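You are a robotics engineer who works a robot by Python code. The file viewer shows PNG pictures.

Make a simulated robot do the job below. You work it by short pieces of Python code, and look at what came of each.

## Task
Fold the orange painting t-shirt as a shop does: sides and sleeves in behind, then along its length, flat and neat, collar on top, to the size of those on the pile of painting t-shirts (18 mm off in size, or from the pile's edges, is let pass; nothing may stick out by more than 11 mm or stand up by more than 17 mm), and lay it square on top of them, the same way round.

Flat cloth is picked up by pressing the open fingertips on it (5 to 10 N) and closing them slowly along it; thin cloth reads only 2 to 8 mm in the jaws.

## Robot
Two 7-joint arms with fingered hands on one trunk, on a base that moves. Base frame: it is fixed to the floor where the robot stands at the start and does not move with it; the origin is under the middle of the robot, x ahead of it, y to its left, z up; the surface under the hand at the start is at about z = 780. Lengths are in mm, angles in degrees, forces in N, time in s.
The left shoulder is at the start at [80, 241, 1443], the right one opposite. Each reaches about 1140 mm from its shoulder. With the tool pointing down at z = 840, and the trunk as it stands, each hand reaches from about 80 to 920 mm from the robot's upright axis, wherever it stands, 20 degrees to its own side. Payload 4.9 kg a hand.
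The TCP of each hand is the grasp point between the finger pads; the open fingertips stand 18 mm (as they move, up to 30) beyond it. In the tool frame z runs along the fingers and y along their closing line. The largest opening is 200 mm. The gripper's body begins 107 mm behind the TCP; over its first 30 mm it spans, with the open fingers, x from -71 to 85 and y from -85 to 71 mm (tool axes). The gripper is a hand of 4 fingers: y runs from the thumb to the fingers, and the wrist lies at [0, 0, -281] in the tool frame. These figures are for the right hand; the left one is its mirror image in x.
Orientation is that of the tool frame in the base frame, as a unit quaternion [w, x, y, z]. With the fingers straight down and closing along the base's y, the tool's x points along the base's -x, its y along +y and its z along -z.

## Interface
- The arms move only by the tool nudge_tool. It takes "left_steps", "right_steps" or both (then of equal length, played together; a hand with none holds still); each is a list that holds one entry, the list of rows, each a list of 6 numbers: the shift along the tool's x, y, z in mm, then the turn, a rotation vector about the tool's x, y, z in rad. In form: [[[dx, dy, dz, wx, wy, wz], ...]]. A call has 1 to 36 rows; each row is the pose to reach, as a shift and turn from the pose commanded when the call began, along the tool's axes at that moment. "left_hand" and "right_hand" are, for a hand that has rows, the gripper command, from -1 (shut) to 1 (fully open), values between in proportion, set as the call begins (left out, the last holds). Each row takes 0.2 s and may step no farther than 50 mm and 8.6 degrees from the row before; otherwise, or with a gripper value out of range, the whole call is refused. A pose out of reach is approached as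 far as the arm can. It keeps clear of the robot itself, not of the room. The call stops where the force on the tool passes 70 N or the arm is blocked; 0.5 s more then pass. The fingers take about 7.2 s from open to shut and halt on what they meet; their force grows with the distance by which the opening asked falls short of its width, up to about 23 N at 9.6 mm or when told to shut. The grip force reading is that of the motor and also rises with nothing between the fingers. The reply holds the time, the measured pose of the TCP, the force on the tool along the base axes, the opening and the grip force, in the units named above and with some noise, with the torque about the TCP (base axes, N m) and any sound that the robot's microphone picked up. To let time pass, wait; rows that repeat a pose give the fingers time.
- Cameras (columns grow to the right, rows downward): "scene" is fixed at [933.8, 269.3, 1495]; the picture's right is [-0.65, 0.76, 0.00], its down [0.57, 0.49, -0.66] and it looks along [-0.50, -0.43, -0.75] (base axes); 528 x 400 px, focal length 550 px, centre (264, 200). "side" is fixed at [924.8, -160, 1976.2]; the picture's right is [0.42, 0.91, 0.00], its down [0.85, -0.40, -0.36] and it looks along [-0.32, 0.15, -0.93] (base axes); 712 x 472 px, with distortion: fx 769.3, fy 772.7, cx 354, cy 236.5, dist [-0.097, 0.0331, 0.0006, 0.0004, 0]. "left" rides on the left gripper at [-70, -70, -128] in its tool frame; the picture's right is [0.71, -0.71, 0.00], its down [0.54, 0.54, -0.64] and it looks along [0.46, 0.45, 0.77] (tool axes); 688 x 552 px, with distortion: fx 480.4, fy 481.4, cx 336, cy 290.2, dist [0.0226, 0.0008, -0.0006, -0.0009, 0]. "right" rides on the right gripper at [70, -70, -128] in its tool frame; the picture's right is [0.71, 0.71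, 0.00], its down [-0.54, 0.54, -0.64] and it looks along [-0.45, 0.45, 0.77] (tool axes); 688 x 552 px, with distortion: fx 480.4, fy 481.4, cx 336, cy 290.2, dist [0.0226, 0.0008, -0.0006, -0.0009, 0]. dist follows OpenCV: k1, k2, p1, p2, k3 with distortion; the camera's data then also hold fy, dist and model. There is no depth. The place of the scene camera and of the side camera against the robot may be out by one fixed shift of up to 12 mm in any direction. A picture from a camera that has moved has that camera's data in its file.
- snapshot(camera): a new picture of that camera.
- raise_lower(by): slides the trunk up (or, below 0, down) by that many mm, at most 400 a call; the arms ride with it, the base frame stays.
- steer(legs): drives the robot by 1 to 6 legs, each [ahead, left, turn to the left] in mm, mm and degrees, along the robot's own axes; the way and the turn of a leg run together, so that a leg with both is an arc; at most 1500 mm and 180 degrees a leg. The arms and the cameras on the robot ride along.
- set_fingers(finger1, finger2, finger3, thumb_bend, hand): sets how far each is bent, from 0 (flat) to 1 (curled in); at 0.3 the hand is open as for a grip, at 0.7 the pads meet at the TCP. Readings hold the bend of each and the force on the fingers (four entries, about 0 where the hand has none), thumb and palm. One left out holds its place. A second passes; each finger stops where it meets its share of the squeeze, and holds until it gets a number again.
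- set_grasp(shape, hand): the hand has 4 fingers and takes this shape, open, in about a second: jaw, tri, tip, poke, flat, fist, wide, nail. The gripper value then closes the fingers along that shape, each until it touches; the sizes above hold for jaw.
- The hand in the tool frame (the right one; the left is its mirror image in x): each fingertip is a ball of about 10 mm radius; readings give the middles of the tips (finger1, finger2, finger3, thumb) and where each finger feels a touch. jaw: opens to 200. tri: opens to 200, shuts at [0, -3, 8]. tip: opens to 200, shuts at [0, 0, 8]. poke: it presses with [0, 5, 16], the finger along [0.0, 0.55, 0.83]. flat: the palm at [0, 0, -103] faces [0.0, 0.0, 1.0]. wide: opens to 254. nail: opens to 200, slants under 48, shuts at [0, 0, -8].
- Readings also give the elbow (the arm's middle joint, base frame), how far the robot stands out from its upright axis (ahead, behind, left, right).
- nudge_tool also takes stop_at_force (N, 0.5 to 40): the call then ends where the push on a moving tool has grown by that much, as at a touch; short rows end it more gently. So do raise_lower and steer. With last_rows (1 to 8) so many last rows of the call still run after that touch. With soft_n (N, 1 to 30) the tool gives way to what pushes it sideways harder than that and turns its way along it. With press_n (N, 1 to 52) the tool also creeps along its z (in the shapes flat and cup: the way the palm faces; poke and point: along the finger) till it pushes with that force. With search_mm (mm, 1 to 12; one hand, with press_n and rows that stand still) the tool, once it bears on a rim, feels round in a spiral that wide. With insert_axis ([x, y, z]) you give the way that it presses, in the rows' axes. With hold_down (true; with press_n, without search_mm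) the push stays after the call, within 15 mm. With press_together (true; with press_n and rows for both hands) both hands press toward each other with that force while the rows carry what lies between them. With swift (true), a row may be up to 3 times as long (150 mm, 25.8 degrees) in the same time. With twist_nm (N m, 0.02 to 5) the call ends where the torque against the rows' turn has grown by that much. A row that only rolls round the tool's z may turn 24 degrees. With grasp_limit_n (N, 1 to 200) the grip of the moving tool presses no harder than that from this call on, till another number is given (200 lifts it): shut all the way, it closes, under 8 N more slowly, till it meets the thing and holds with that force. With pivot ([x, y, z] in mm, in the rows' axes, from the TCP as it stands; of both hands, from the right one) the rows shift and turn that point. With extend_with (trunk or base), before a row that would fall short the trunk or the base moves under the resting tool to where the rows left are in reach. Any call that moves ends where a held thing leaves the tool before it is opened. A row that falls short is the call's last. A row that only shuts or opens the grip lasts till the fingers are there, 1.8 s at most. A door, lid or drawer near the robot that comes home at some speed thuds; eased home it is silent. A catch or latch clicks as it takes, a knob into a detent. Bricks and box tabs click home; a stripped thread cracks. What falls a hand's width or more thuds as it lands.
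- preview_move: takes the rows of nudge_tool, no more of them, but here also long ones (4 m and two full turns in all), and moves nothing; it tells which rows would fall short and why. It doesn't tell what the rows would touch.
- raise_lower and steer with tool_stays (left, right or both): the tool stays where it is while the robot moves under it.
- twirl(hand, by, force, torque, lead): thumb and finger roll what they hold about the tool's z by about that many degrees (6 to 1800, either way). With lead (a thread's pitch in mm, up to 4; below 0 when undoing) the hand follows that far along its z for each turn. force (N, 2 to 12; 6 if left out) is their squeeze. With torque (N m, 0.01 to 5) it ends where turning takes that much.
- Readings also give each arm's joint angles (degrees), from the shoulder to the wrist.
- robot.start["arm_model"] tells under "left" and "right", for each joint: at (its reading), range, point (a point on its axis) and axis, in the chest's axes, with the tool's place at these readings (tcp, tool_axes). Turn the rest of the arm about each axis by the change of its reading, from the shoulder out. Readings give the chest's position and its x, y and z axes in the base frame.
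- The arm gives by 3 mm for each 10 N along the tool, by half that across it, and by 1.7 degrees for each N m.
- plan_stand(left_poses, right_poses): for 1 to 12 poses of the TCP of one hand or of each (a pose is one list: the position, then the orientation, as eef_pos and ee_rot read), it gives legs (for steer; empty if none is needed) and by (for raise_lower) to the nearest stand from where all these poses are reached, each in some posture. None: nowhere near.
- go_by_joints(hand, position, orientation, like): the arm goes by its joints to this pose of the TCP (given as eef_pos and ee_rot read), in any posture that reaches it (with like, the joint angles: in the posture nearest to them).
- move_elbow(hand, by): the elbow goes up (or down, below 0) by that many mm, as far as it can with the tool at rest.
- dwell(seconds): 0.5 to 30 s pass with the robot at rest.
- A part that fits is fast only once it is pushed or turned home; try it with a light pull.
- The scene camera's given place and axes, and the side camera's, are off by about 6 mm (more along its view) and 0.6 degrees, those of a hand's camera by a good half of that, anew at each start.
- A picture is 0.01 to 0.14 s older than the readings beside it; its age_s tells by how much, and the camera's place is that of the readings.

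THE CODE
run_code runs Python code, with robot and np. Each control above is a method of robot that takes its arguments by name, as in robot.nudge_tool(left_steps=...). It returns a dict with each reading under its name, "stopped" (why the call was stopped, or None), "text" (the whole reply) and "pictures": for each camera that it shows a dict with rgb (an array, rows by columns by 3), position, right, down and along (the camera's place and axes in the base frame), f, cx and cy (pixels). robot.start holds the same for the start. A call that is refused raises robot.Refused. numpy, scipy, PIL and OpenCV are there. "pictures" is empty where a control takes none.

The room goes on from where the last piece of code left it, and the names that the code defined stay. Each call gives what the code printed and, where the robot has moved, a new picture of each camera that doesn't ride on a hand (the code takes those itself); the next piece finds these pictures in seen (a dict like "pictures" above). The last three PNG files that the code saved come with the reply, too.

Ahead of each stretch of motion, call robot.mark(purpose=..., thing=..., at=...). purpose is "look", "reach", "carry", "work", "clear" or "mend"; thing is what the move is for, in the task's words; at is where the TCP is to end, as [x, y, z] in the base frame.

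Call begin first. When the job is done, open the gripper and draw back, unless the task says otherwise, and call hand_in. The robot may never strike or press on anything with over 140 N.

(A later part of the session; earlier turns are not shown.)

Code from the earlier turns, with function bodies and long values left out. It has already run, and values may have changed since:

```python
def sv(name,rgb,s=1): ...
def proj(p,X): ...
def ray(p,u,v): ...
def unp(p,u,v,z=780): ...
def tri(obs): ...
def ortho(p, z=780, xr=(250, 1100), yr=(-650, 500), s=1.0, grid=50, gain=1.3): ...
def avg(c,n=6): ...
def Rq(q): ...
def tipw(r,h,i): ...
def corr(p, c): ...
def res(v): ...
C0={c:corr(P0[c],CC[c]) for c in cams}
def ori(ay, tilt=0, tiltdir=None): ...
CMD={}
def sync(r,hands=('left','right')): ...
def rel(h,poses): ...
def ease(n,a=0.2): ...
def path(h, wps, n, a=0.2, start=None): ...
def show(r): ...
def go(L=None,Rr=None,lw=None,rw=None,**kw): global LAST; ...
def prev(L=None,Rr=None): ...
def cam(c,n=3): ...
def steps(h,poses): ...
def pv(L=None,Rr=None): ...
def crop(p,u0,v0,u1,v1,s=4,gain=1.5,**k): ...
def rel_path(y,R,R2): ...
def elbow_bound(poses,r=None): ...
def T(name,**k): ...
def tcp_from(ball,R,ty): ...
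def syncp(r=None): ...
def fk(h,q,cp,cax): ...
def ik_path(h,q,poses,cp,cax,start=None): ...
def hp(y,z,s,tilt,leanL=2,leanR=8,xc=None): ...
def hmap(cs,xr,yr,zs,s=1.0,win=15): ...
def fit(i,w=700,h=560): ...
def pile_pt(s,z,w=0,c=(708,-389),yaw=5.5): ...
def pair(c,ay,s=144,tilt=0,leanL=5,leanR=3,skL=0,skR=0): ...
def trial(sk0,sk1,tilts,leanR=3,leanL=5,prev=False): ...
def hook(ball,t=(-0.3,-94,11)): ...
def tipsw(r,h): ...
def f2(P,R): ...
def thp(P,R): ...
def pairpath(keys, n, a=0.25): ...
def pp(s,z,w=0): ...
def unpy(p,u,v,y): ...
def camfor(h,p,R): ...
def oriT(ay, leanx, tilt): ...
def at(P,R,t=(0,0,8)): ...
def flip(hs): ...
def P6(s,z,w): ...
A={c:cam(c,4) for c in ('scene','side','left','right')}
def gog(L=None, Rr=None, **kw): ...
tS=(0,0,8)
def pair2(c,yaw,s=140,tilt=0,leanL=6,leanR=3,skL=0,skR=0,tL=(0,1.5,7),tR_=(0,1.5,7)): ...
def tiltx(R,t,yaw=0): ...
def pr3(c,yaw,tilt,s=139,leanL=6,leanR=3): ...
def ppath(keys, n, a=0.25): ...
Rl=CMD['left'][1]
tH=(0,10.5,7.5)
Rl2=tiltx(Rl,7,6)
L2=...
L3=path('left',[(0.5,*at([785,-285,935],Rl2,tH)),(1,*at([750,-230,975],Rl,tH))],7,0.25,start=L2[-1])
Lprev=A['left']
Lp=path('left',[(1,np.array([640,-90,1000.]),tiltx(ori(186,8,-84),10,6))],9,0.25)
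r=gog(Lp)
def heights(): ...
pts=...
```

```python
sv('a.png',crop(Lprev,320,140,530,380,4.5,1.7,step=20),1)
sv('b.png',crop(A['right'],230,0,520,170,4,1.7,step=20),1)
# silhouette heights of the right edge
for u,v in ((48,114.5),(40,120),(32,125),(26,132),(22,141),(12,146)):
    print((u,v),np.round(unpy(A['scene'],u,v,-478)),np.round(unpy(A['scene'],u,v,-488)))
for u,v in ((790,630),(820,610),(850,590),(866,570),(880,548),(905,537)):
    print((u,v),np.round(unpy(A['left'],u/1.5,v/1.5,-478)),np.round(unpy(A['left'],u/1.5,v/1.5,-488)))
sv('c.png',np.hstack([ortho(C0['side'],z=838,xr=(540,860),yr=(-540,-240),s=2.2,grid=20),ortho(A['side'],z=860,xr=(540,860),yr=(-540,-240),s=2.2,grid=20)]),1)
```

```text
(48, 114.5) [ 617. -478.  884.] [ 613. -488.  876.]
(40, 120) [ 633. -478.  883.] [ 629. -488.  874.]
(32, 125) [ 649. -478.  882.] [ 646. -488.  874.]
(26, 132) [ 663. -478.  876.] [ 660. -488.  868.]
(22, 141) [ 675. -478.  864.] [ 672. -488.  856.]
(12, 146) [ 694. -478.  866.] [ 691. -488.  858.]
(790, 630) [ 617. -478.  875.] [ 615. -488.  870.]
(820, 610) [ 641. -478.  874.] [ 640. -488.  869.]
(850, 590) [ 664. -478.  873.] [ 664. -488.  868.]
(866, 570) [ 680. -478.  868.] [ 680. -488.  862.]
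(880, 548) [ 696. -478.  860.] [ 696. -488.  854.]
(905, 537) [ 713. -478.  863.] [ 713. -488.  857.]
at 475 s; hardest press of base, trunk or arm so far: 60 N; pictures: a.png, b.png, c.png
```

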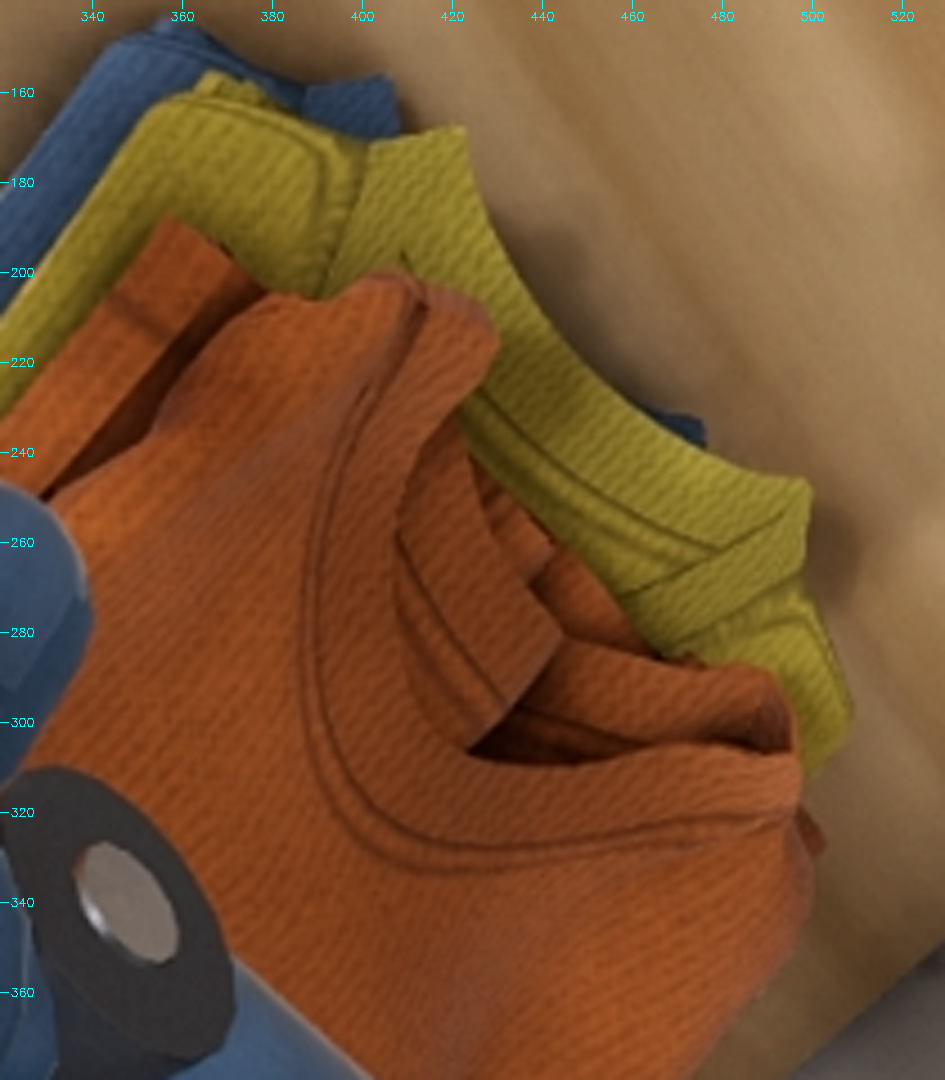

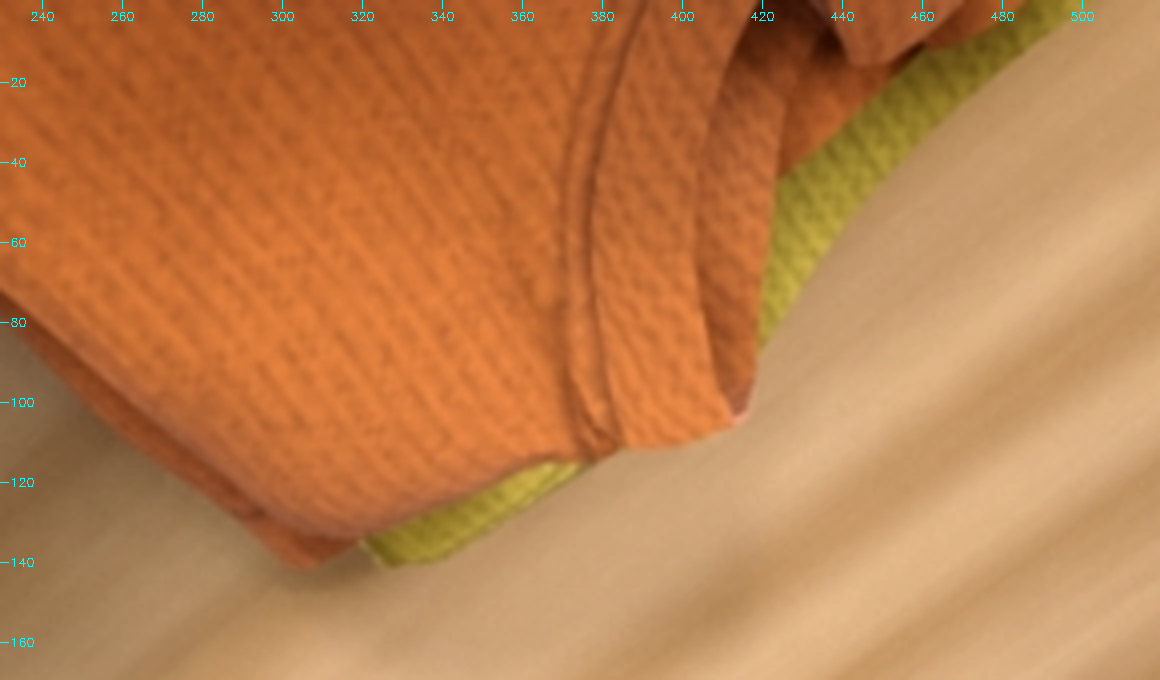

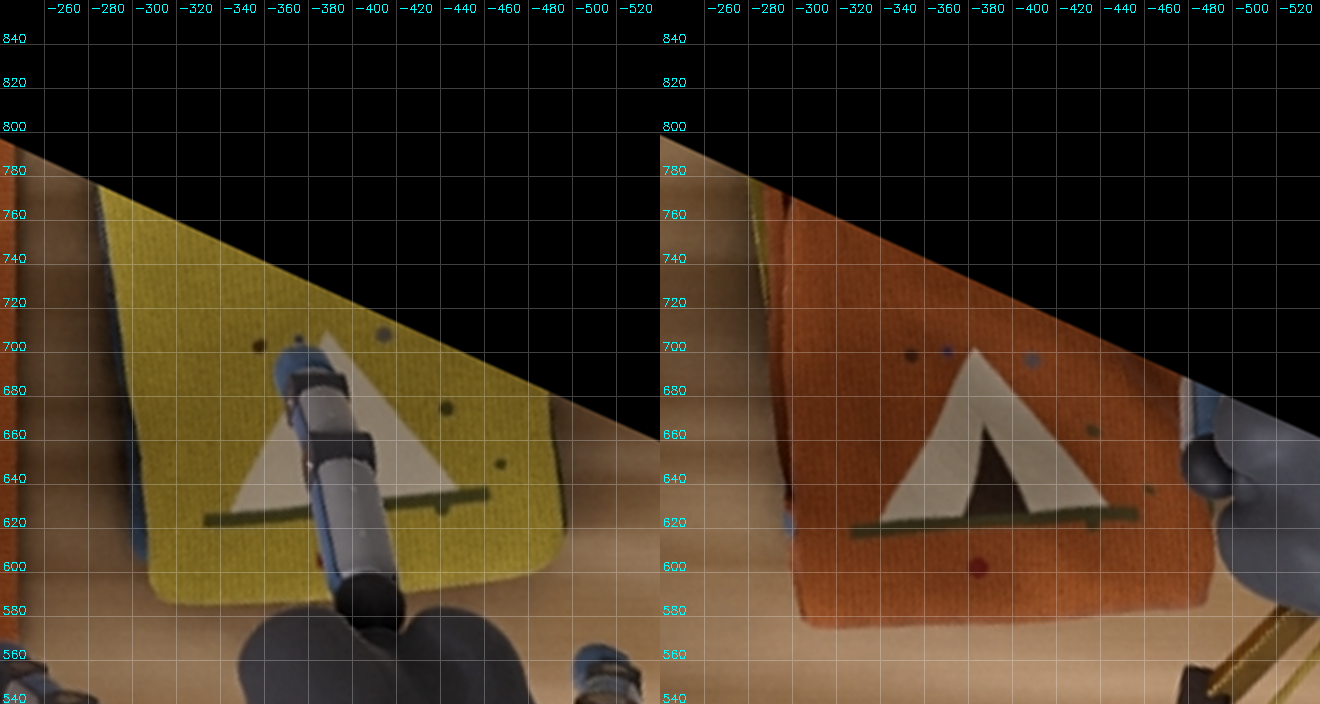

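```python
robot.mark(purpose='work',thing='collar of the orange t-shirt',at=[800,-370,863])
r=robot.set_fingers(finger2=0.54,thumb_bend=0.54,hand='right'); LAST=r
RK=oriT(92,20,0.5)
Rp=path('right',[(0.55,*at([780,-405,945],oriT(55,14,-10),tS)),(1,*at([801,-370,892],RK,tS))],16,0.2)
print(pv(None,Rp))
for o_ in ik_path('right',LAST['right_joint angles'],Rp,LAST['chest position'],LAST['chest axes'])[3::4]: print(o_)
r=gog(None,Rp); print(tipsw(r,'right'))
for c in ['scene','right']: A[c]=cam(c)
sv('b.png',np.clip(A['right']['rgb']*1.4,0,255).astype(np.uint8),1.4)
sv('a.png',np.hstack([ortho(A['right'],z=z_,xr=(700,860),yr=(-500,-260),s=3,grid=20) for z_ in (848,860)]),1)
```

```text
every row is in reach
(array([ 30.,  56., -57.,  64.,  48., -82., -25.]), array([ 265., -426., 1210.]), 0)
(array([ 28.,  57., -63.,  63.,  48., -78., -45.]), array([ 278., -417., 1215.]), 0)
(array([ 27.,  57., -68.,  61.,  48., -72., -66.]), array([ 285., -408., 1214.]), 0)
(array([ 25.,  57., -72.,  58.,  50., -67., -83.]), array([ 291., -400., 1212.]), 0)
t 480.7 stopped None chest [7.6, 97.0, 1443.9]
left [640.6, -89.0, 1000.6] z [ 0.19 -0.12 -0.97] ay -174.0 F [-0.3, -0.4, 0.7] w 148.8 gf 0.0 ff [0.0, 0.0, 0.1, 0.0, 0.1, 0.1] tips [-0.3, 10.4, 8.1] [-0.7, -84.9, 7.7] q [34.4, 56.8, -85.2, 107.7, -131.9, 95.7, 91.5] el [532.0, 353.0, 1202.0]
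right [797.1, -369.2, 899.5] z [ 0.34  0.   -0.94] ay 92.1 F [0.7, -0.2, 1.2] w 70.7 gf 0.1 ff [0.0, 0.0, 0.0, 0.0, 0.0, 0.1] tips [-0.1, 49.5, 7.8] [0.0, -49.2, 7.5] q [26.6, 56.8, -72.0, 60.8, 49.2, -67.6, -81.8] el [284.0, -404.0, 1210.0]
[[ 800.6 -368.2  961.9]
 [ 798.  -319.7  891.7]
 [ 921.7 -364.2  953.4]
 [ 801.5 -418.3  893. ]]
at 481 s; hardest press of base, trunk or arm so far: 60 N; pictures: scene, side, b.png, a.png
```

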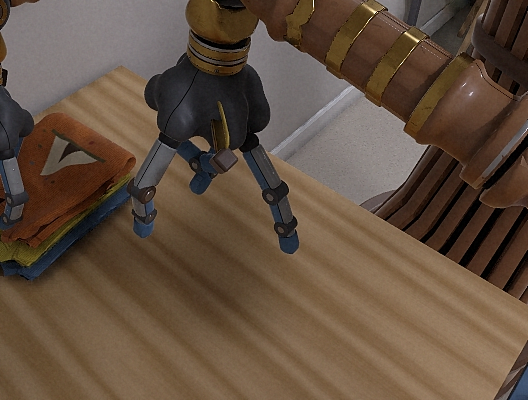

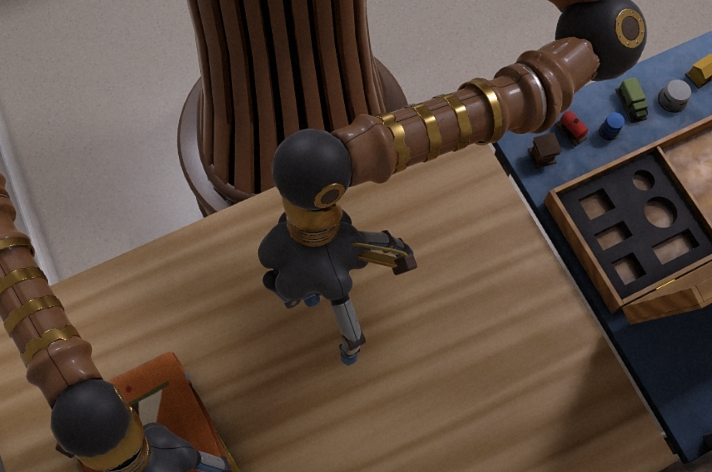

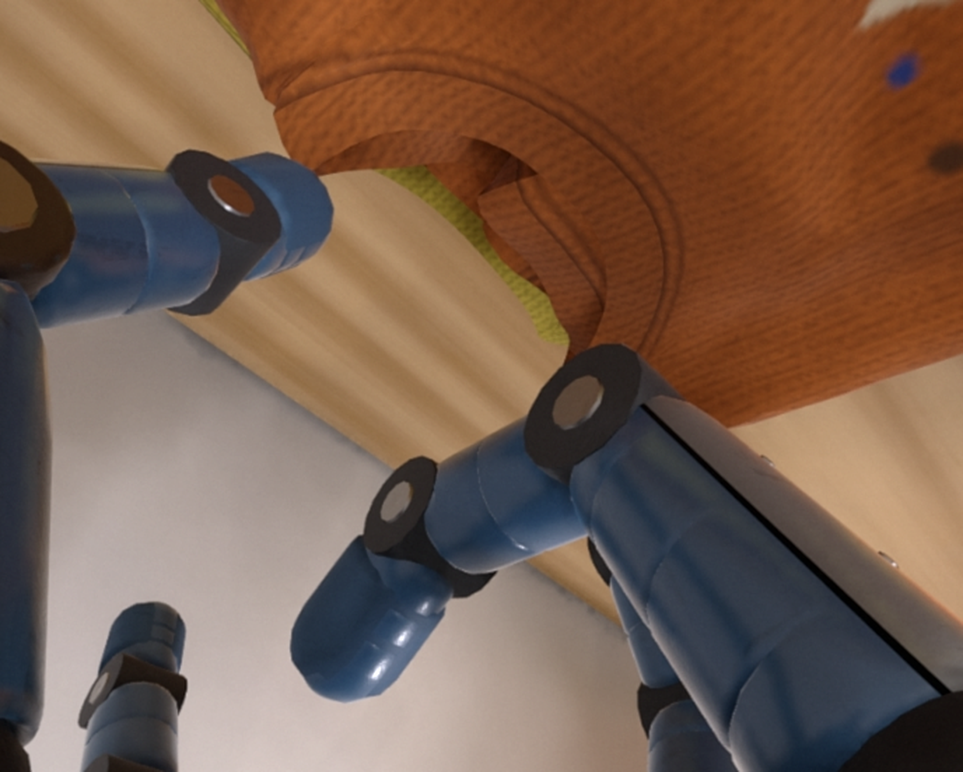

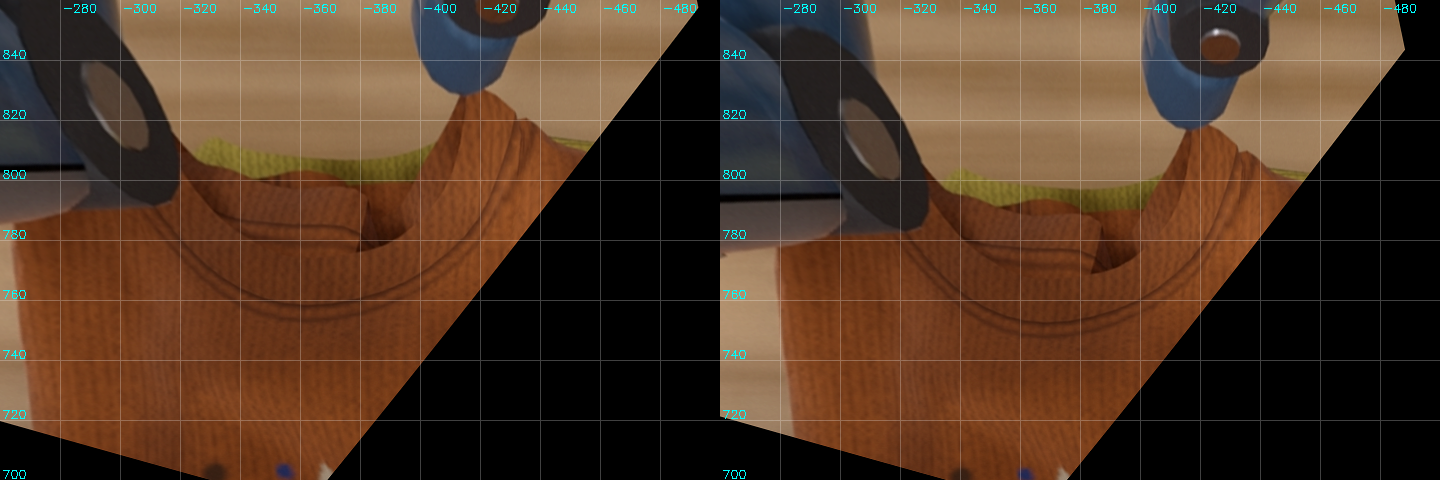

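```python
RK=oriT(91.5,20,0.8)
pK=at([803.5,-369.5,858],RK,tS)
Rp=path('right',[(1,*pK)],6,0.3)
r=gog(None,Rp)
r=go(None,[pK]*5,press_n=6); print(tipsw(r,'right'))
K0=cam('scene')
r=robot.set_fingers(finger2=0.49,thumb_bend=0.523,hand='right'); LAST=r; show(r); print(tipsw(r,'right'))
for c in ['scene','right','left']: A[c]=cam(c)
sv('b.png',np.clip(A['right']['rgb']*1.4,0,255).astype(np.uint8),1.4)
sv('c.png',np.hstack([crop(p_,0,170,100,290,6,1.5,step=10) for p_ in (K0,A['scene'])]),1)
```

```text
t 482.1 stopped None chest [7.5, 97.2, 1444.0]
left [640.6, -88.9, 1000.6] z [ 0.19 -0.12 -0.97] ay -174.0 F [-0.2, -0.5, 0.6] w 148.8 gf 0.0 ff [0.1, 0.0, 0.0, 0.1, 0.0, 0.0] tips [-0.3, 10.4, 8.1] [-0.7, -84.9, 7.7] q [34.4, 56.8, -85.2, 107.7, -131.9, 95.7, 91.5] el [532.0, 353.0, 1202.0]
right [799.7, -369.0, 866.4] z [ 0.34  0.   -0.94] ay 92.1 F [-0.4, 0.0, 3.5] w 70.7 gf 0.1 ff [0.1, 0.1, 0.0, 0.0, 0.1, 0.1] tips [-0.1, 49.5, 7.8] [0.0, -49.2, 7.5] q [24.5, 55.5, -71.6, 55.9, 49.0, -64.0, -83.8] el [289.0, -389.0, 1202.0]
t 483.4 stopped None chest [7.1, 97.3, 1444.0]
left [640.5, -88.8, 1000.6] z [ 0.19 -0.12 -0.97] ay -174.0 F [-0.2, -0.5, 0.6] w 148.8 gf 0.0 ff [0.0, 0.0, 0.0, 0.0, 0.1, 0.0] tips [-0.3, 10.4, 8.1] [-0.7, -84.9, 7.7] q [34.4, 56.8, -85.2, 107.6, -131.9, 95.7, 91.5] el [532.0, 353.0, 1202.0]
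right [800.0, -368.7, 865.2] z [ 0.34  0.   -0.94] ay 92.1 F [-1.0, -0.8, 4.9] w 70.7 gf 0.0 ff [0.0, 0.0, 0.0, 0.0, 0.1, 0.0] tips [-0.1, 49.5, 7.8] [0.0, -49.2, 7.5] q [24.4, 55.5, -71.5, 55.6, 48.9, -63.9, -83.8] el [290.0, -388.0, 1202.0]
[[ 803.4 -367.6  927.6]
 [ 801.  -319.2  857.3]
 [ 924.4 -363.6  919.4]
 [ 804.4 -417.9  858.8]]
t 484.5 stopped None chest [7.4, 97.3, 1443.9]
left [640.6, -88.8, 1000.6] z [ 0.19 -0.12 -0.97] ay -174.0 F [-0.3, -0.4, 0.6] w 148.8 gf 0.1 ff [0.0, 0.0, 0.0, 0.1, 0.0, 0.0] tips [-0.3, 10.4, 8.1] [-0.7, -84.9, 7.7] q [34.4, 56.8, -85.2, 107.7, -131.9, 95.7, 91.5] el [532.0, 353.0, 1202.0]
right [800.0, -369.0, 864.5] z [ 0.34  0.   -0.94] ay 92.1 F [-0.4, -0.7, 4.0] w 73.1 gf 0.1 ff [0.0, 0.0, 0.1, 0.0, 0.0, 0.1] tips [0.5, 61.1, 8.4] [0.0, -53.8, 8.0] q [24.4, 55.5, -71.5, 55.6, 48.9, -63.8, -83.9] el [290.0, -389.0, 1201.0]
[[ 803.4 -367.9  926.9]
 [ 800.2 -308.   855.7]
 [ 924.4 -363.9  918.7]
 [ 804.7 -422.8  857.7]]
at 485 s; hardest press of base, trunk or arm so far: 60 N; pictures: scene, side, b.png, c.png
```

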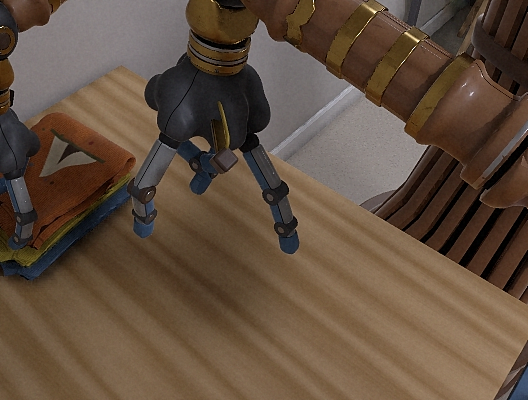

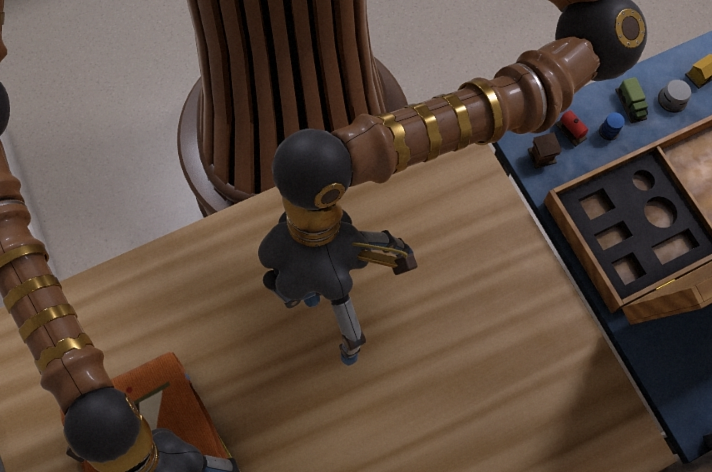

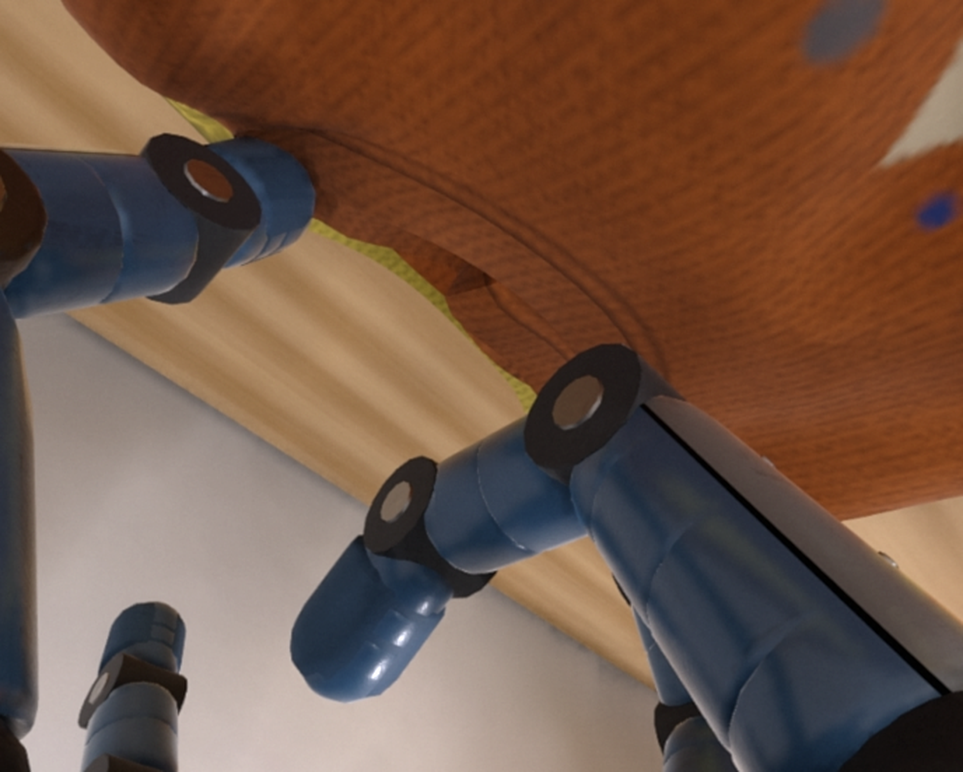

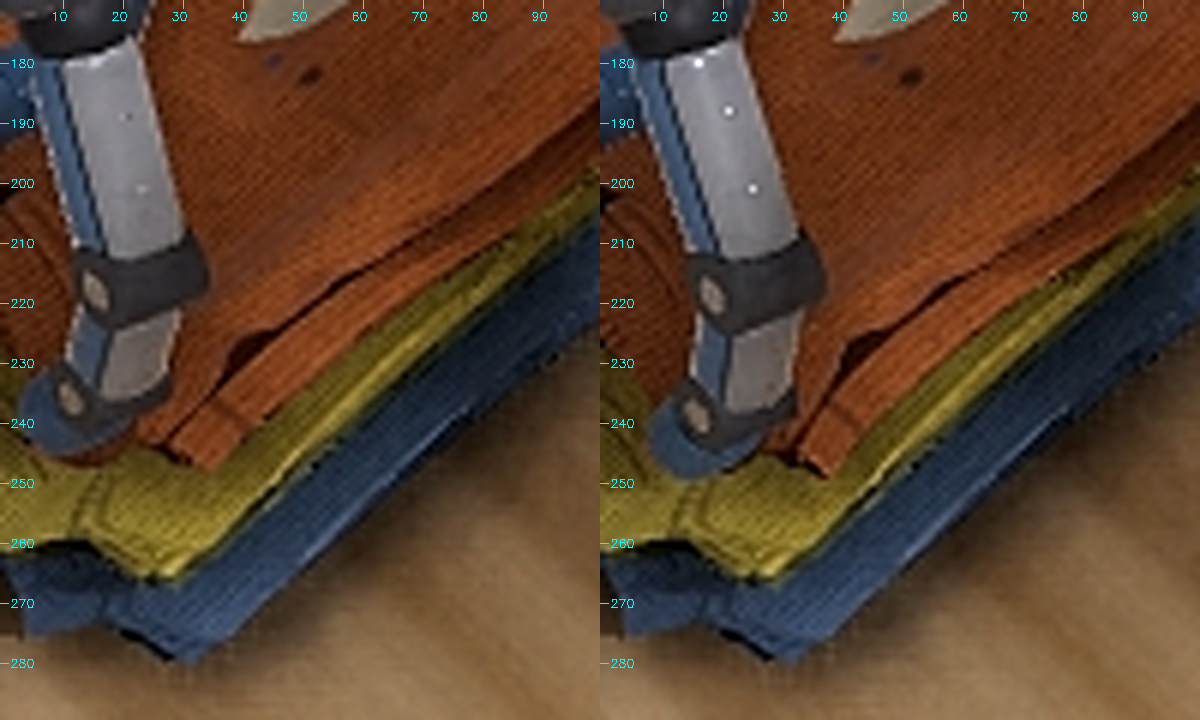

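```python
robot.mark(purpose='carry',thing='folded orange t-shirt',at=[814,-369,864])
sync(r,('right',)); p0,R0=CMD['right']
Rp=path('right',[(0.2,p0+[1,0,-1.2],R0),(1,p0+[14.5,0,-1.2],R0)],7,0.2)
print(pv(None,Rp))
r=gog(None,Rp+[Rp[-1]]); print(tipsw(r,'right'))
K1=cam('scene')
robot.mark(purpose='clear',thing='folded orange t-shirt',at=[760,-385,975])
p0,R0=CMD['right']
Rp=path('right',[(0.35,p0+[-1,0,32],R0),(1,np.array([775,-385,985.]),R0)],8,0.25)
r=gog(None,Rp)
for c in ['scene','right','left','side']: A[c]=cam(c,5)
sv('b.png',np.clip(A['right']['rgb']*1.4,0,255).astype(np.uint8),1.4)
sv('c.png',crop(A['scene'],0,100,150,290,6,1.4,step=10),1)
sv('a.png',np.hstack([ortho(A[c],z=858,xr=(540,860),yr=(-540,-240),s=1.8,grid=20) for c in ('side','right','scene')]),1)
```

```text
every row is in reach
t 486.4 stopped None chest [7.7, 97.1, 1443.9]
left [640.7, -88.8, 1000.7] z [ 0.19 -0.12 -0.97] ay -174.0 F [-0.1, -0.3, 0.7] w 148.8 gf 0.0 ff [0.0, 0.1, 0.1, 0.0, 0.1, 0.0] tips [-0.3, 10.4, 8.1] [-0.7, -84.9, 7.7] q [34.4, 56.8, -85.2, 107.7, -131.9, 95.8, 91.5] el [532.0, 353.0, 1202.0]
right [815.0, -369.0, 862.3] z [ 0.34  0.   -0.94] ay 92.1 F [-0.2, -0.1, -0.1] w 73.8 gf 0.1 ff [0.1, 0.1, 0.0, 0.0, 0.0, 0.0] tips [0.0, 62.2, 8.2] [0.0, -55.3, 8.5] q [21.2, 56.7, -70.2, 50.4, 50.3, -62.2, -85.7] el [306.0, -376.0, 1210.0]
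[[ 818.5 -368.   924.7]
 [ 815.5 -306.8  853.9]
 [ 939.6 -364.   916.2]
 [ 819.9 -424.2  854.9]]
t 487.6 stopped stopped in row 5 (right hand): the held thing left the tool; the commanded pose is now the measured one chest [7.2, 96.9, 1443.9]
left [640.3, -89.0, 1000.7] z [ 0.19 -0.12 -0.97] ay -174.0 F [0.0, -0.7, 0.6] w 148.8 gf 0.1 ff [0.0, 0.0, 0.0, 0.0, 0.0, 0.0] tips [-0.3, 10.4, 8.1] [-0.7, -84.9, 7.7] q [34.4, 56.8, -85.2, 107.7, -131.9, 95.7, 91.5] el [532.0, 353.0, 1202.0]
right [809.8, -370.5, 913.5] z [ 0.34  0.   -0.94] ay 92.1 F [-1.0, -0.6, -0.2] w 73.8 gf 0.0 ff [0.0, 0.1, 0.1, 0.0, 0.1, 0.0] tips [0.0, 62.2, 8.2] [0.0, -55.3, 8.5] q [24.7, 57.8, -69.8, 58.6, 49.4, -68.3, -82.9] el [295.0, -398.0, 1218.0]
t 488.8 stopped None chest [7.3, 96.8, 1443.9]
left [640.6, -89.2, 1000.5] z [ 0.19 -0.12 -0.97] ay -174.0 F [-1.2, -0.6, 0.1] w 148.8 gf 0.2 ff [0.1, 0.1, 0.0, 0.0, 0.0, 0.0] tips [-0.3, 10.4, 8.1] [-0.7, -84.9, 7.7] q [34.4, 56.8, -85.2, 107.6, -131.9, 95.7, 91.5] el [532.0, 353.0, 1202.0]
right [774.5, -385.1, 984.8] z [ 0.34  0.   -0.94] ay 92.1 F [-1.1, 0.0, -0.8] w 73.8 gf 0.2 ff [0.1, 0.0, 0.0, 0.0, 0.1, 0.1] tips [0.0, 62.2, 8.2] [0.0, -55.3, 8.5] q [32.3, 58.4, -69.2, 72.9, 49.2, -77.8, -79.9] el [262.0, -437.0, 1222.0]
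at 489 s; hardest press of base, trunk or arm so far: 60 N; pictures: scene, side, b.png, c.png, a.png
```

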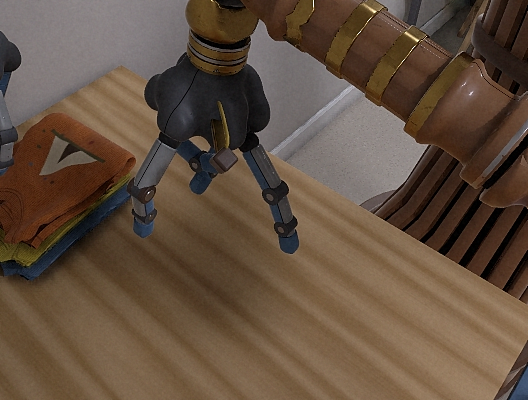

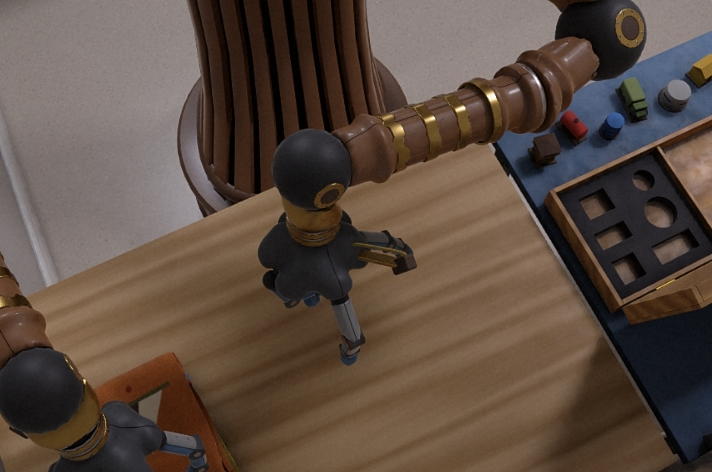

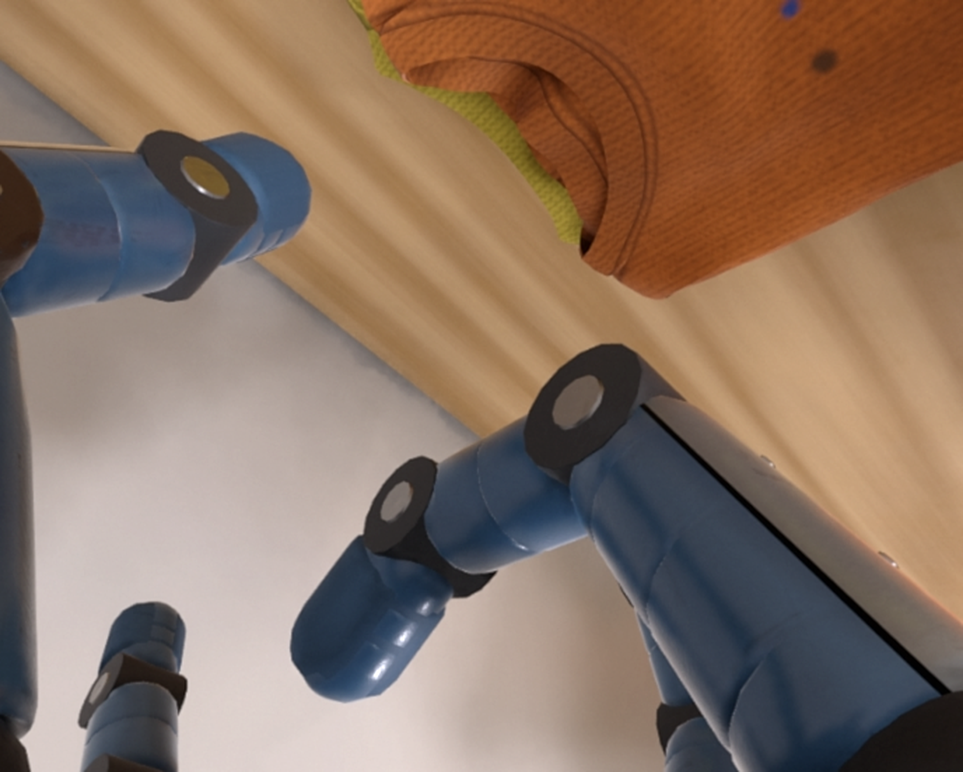

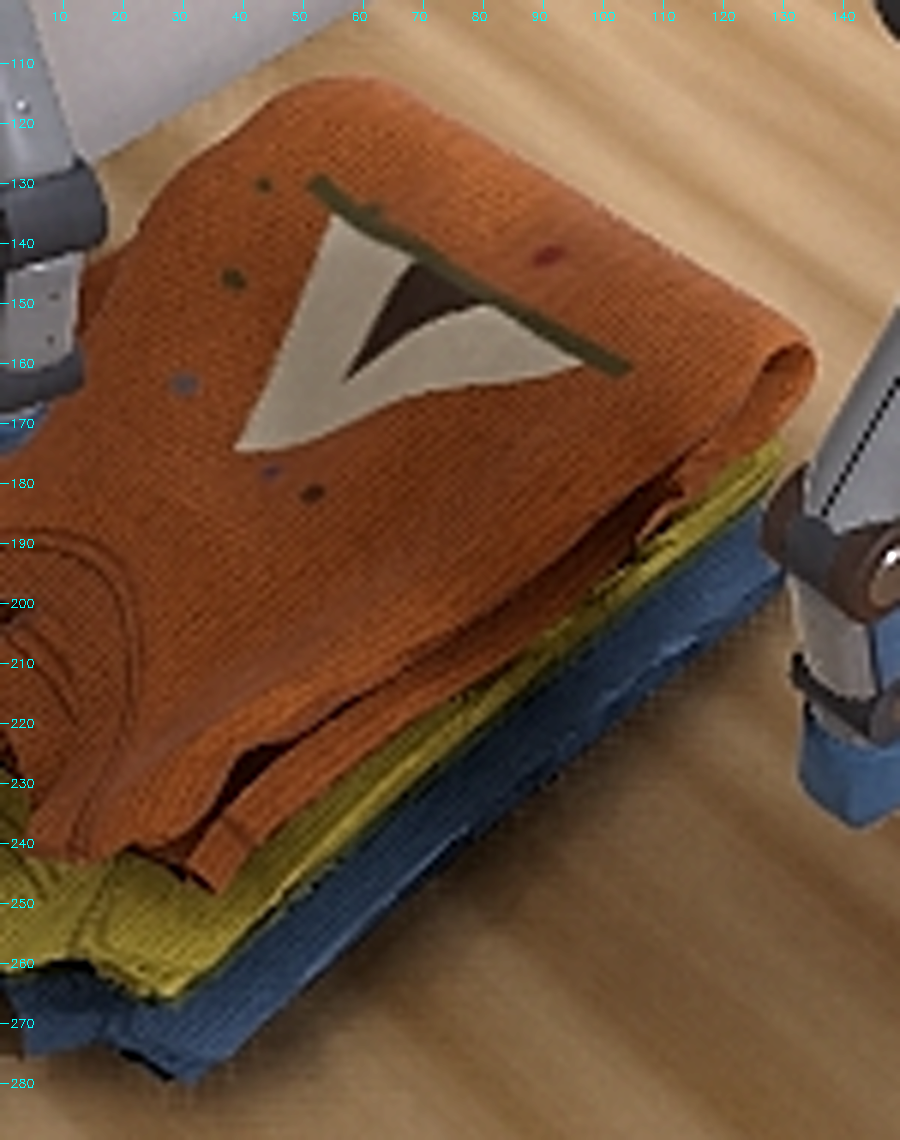

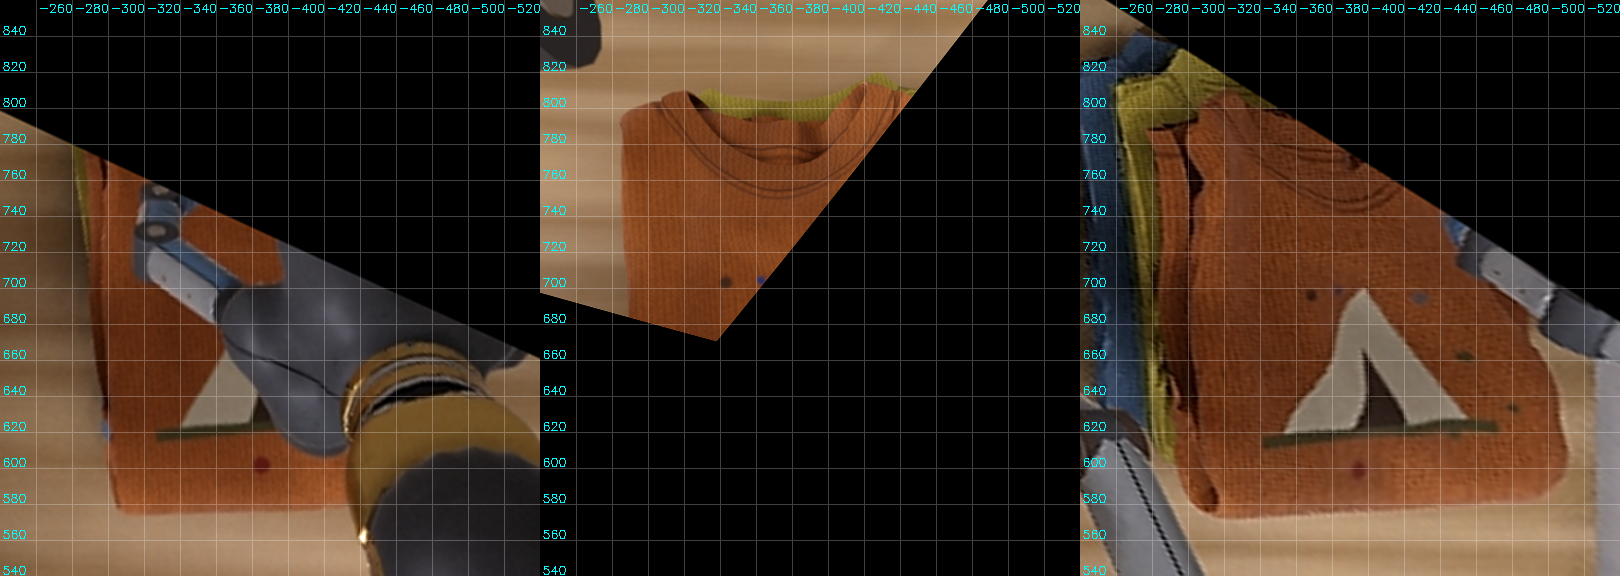

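```python
robot.mark(purpose='carry',thing='folded orange t-shirt',at=[703,-390,868])
r=robot.set_fingers(finger1=0.42,finger2=0.42,finger3=0.42,thumb_bend=0.42,hand='right'); LAST=r
RV=ori(51)
Rp=path('right',[(1,*at([690,-387,905],RV,tS))],11,0.25)
print(pv(None,Rp+[at([704,-390,858],ori(52.5),tS)]))
for o_ in ik_path('right',LAST['right_joint angles'],Rp,LAST['chest position'],LAST['chest axes'])[2::4]: print(o_)
r=gog(None,Rp)
r=robot.dwell(seconds=1.0); LAST=r
print(r['right_bend'],r['right_fingertips']); print(tipsw(r,'right'))
```

```text
every row is in reach
(array([ 31.,  58., -69.,  71.,  48., -81., -71.]), array([ 269., -429., 1218.]), 0)
(array([ 29.,  56., -67.,  67.,  47., -89., -55.]), array([ 273., -416., 1208.]), 0)
(array([ 28.,  55., -65.,  64.,  48., -93., -44.]), array([ 276., -407., 1200.]), 0)
t 492.7 stopped None chest [7.5, 97.0, 1443.2]
left [640.7, -89.1, 1000.5] z [ 0.19 -0.12 -0.97] ay -174.0 F [-1.2, -0.3, 0.1] w 148.8 gf 0.0 ff [0.0, 0.0, 0.0, 0.0, 0.0, 0.0] tips [-0.3, 10.4, 8.1] [-0.7, -84.9, 7.7] q [34.3, 56.9, -85.2, 107.7, -131.9, 95.8, 91.5] el [533.0, 353.0, 1202.0]
right [690.0, -386.3, 912.5] z [-0.  0. -1.] ay 50.8 F [2.1, -0.3, 2.2] w 95.2 gf 0.1 ff [0.1, 0.1, 0.1, 0.0, 0.1, 0.1] tips [0.1, 78.3, 7.7] [0.0, -80.4, 8.5] q [28.4, 54.6, -65.5, 65.4, 47.9, -93.6, -43.2] el [270.0, -409.0, 1198.0]
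[0.42, 0.42, 0.42, 0.42] [[80.1, -0.6, 8.3], [0.1, 78.3, 7.7], [-79.8, -0.1, 7.9], [0.0, -80.4, 8.5]]
[[ 627.5 -336.5  904.3]
 [ 739.4 -325.8  904.9]
 [ 751.8 -437.1  904.9]
 [ 639.2 -449.   904.4]]
at 494 s; hardest press of base, trunk or arm so far: 60 N; pictures: scene, side
```

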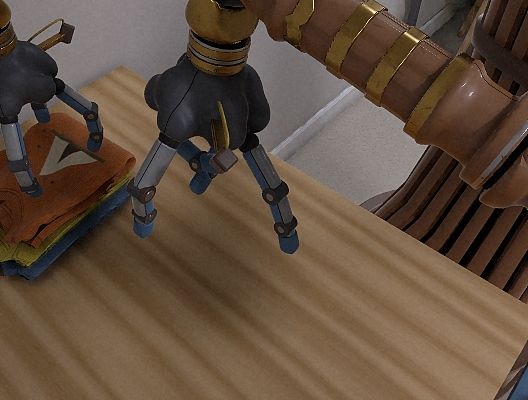

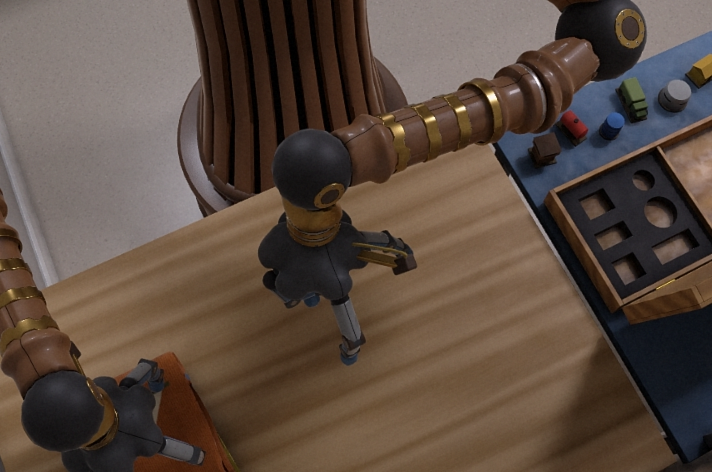

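```python
pV=at([690,-387,863],RV,tS)
r=gog(None,path('right',[(1,*pV)],7,0.3))
r=go(None,[pV]*6,press_n=15); print(tipsw(r,'right')); print(r['right_moment'])
for c in ['scene','right']: A[c]=cam(c)
sv('c.png',crop(A['scene'],0,100,150,290,5,1.4,step=10),1)
sv('b.png',np.clip(A['right']['rgb']*1.4,0,255).astype(np.uint8),1.2)
```

```text
t 495.5 stopped None chest [7.1, 97.1, 1443.9]
left [640.5, -89.0, 1000.5] z [ 0.19 -0.12 -0.97] ay -174.0 F [-1.1, -0.3, 0.1] w 148.8 gf 0.0 ff [0.0, 0.1, 0.0, 0.0, 0.0, 0.0] tips [-0.3, 10.4, 8.1] [-0.7, -84.9, 7.7] q [34.4, 56.8, -85.2, 107.6, -131.9, 95.7, 91.5] el [532.0, 353.0, 1202.0]
right [689.6, -386.7, 871.7] z [-0.  0. -1.] ay 50.8 F [0.9, 0.0, 3.4] w 98.0 gf 0.1 ff [0.1, 0.1, 0.0, 0.0, 0.0, 0.0] tips [0.1, 78.3, 7.7] [0.0, -80.4, 8.5] q [27.4, 53.5, -67.1, 60.9, 47.7, -88.9, -44.6] el [271.0, -399.0, 1191.0]
t 497.0 stopped None chest [6.0, 98.0, 1444.0]
left [640.3, -88.6, 1000.7] z [ 0.19 -0.12 -0.97] ay -174.0 F [-1.2, -0.5, -0.1] w 148.8 gf 0.0 ff [0.0, 0.1, 0.0, 0.0, 0.1, 0.0] tips [-0.3, 10.4, 8.1] [-0.7, -84.9, 7.7] q [34.3, 56.8, -85.2, 107.5, -131.9, 95.6, 91.4] el [532.0, 352.0, 1202.0]
right [690.0, -386.9, 867.8] z [-0.  0. -1.] ay 50.8 F [1.3, -0.5, 14.6] w 98.3 gf 0.0 ff [0.0, 0.1, 0.1, 0.0, 0.1, 0.1] tips [0.1, 78.3, 7.7] [0.0, -80.4, 8.5] q [27.0, 53.4, -66.8, 59.9, 47.7, -88.3, -45.2] el [273.0, -397.0, 1191.0]
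[[ 627.5 -336.8  859.7]
 [ 739.4 -326.1  860.2]
 [ 751.8 -437.3  859.7]
 [ 639.2 -449.2  859.2]]
[0.23, 0.25, 0.19]
at 499 s; hardest press of base, trunk or arm so far: 60 N; pictures: scene, side, c.png, b.png
```

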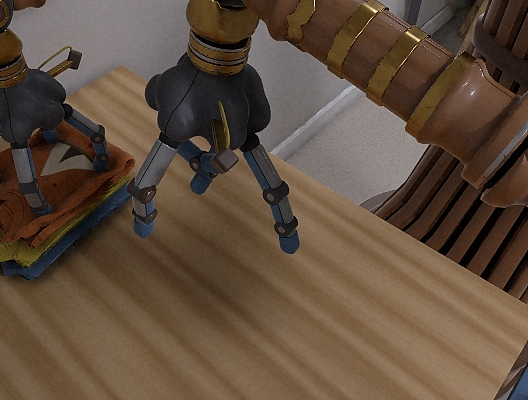

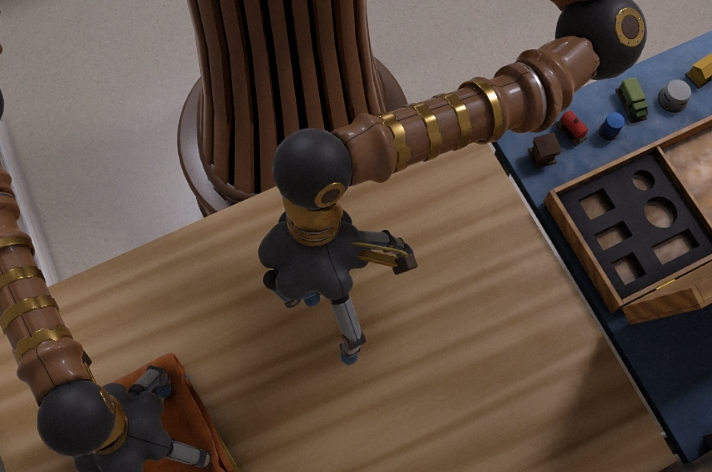

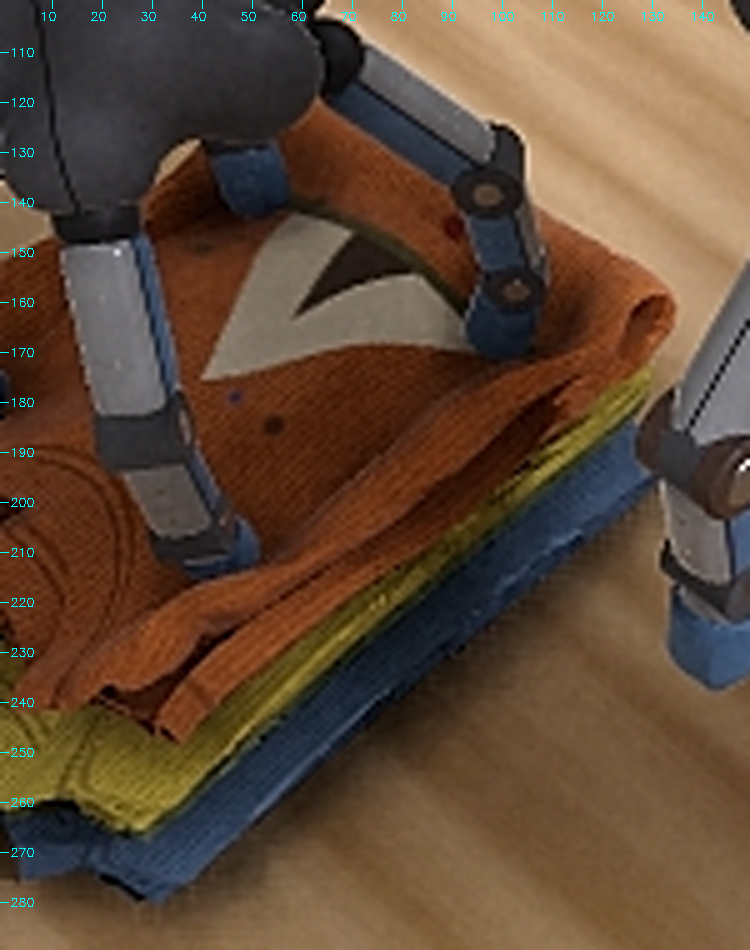

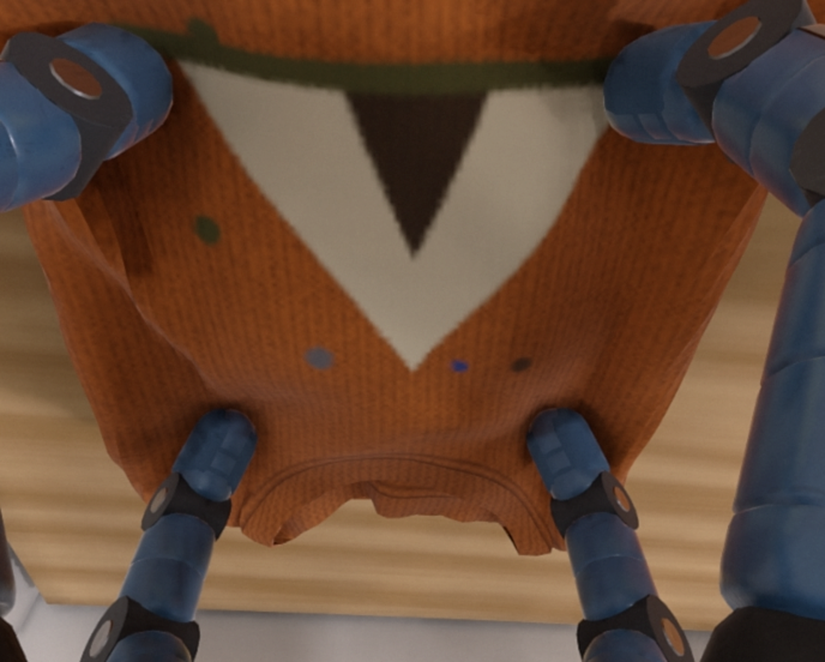

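```python
A={c:cam(c) for c in ('side','scene','right')}
B0=dict(A)
sv('a.png',ortho(A['side'],z=855,xr=(520,900),yr=(-580,-200),s=2.5),1)
sv('b.png',A['scene']['rgb'],2)
sv('c.png',A['right']['rgb'],1.3)
```

```text
at 503 s; hardest press of base, trunk or arm so far: 60 N; pictures: a.png, b.png, c.png
```

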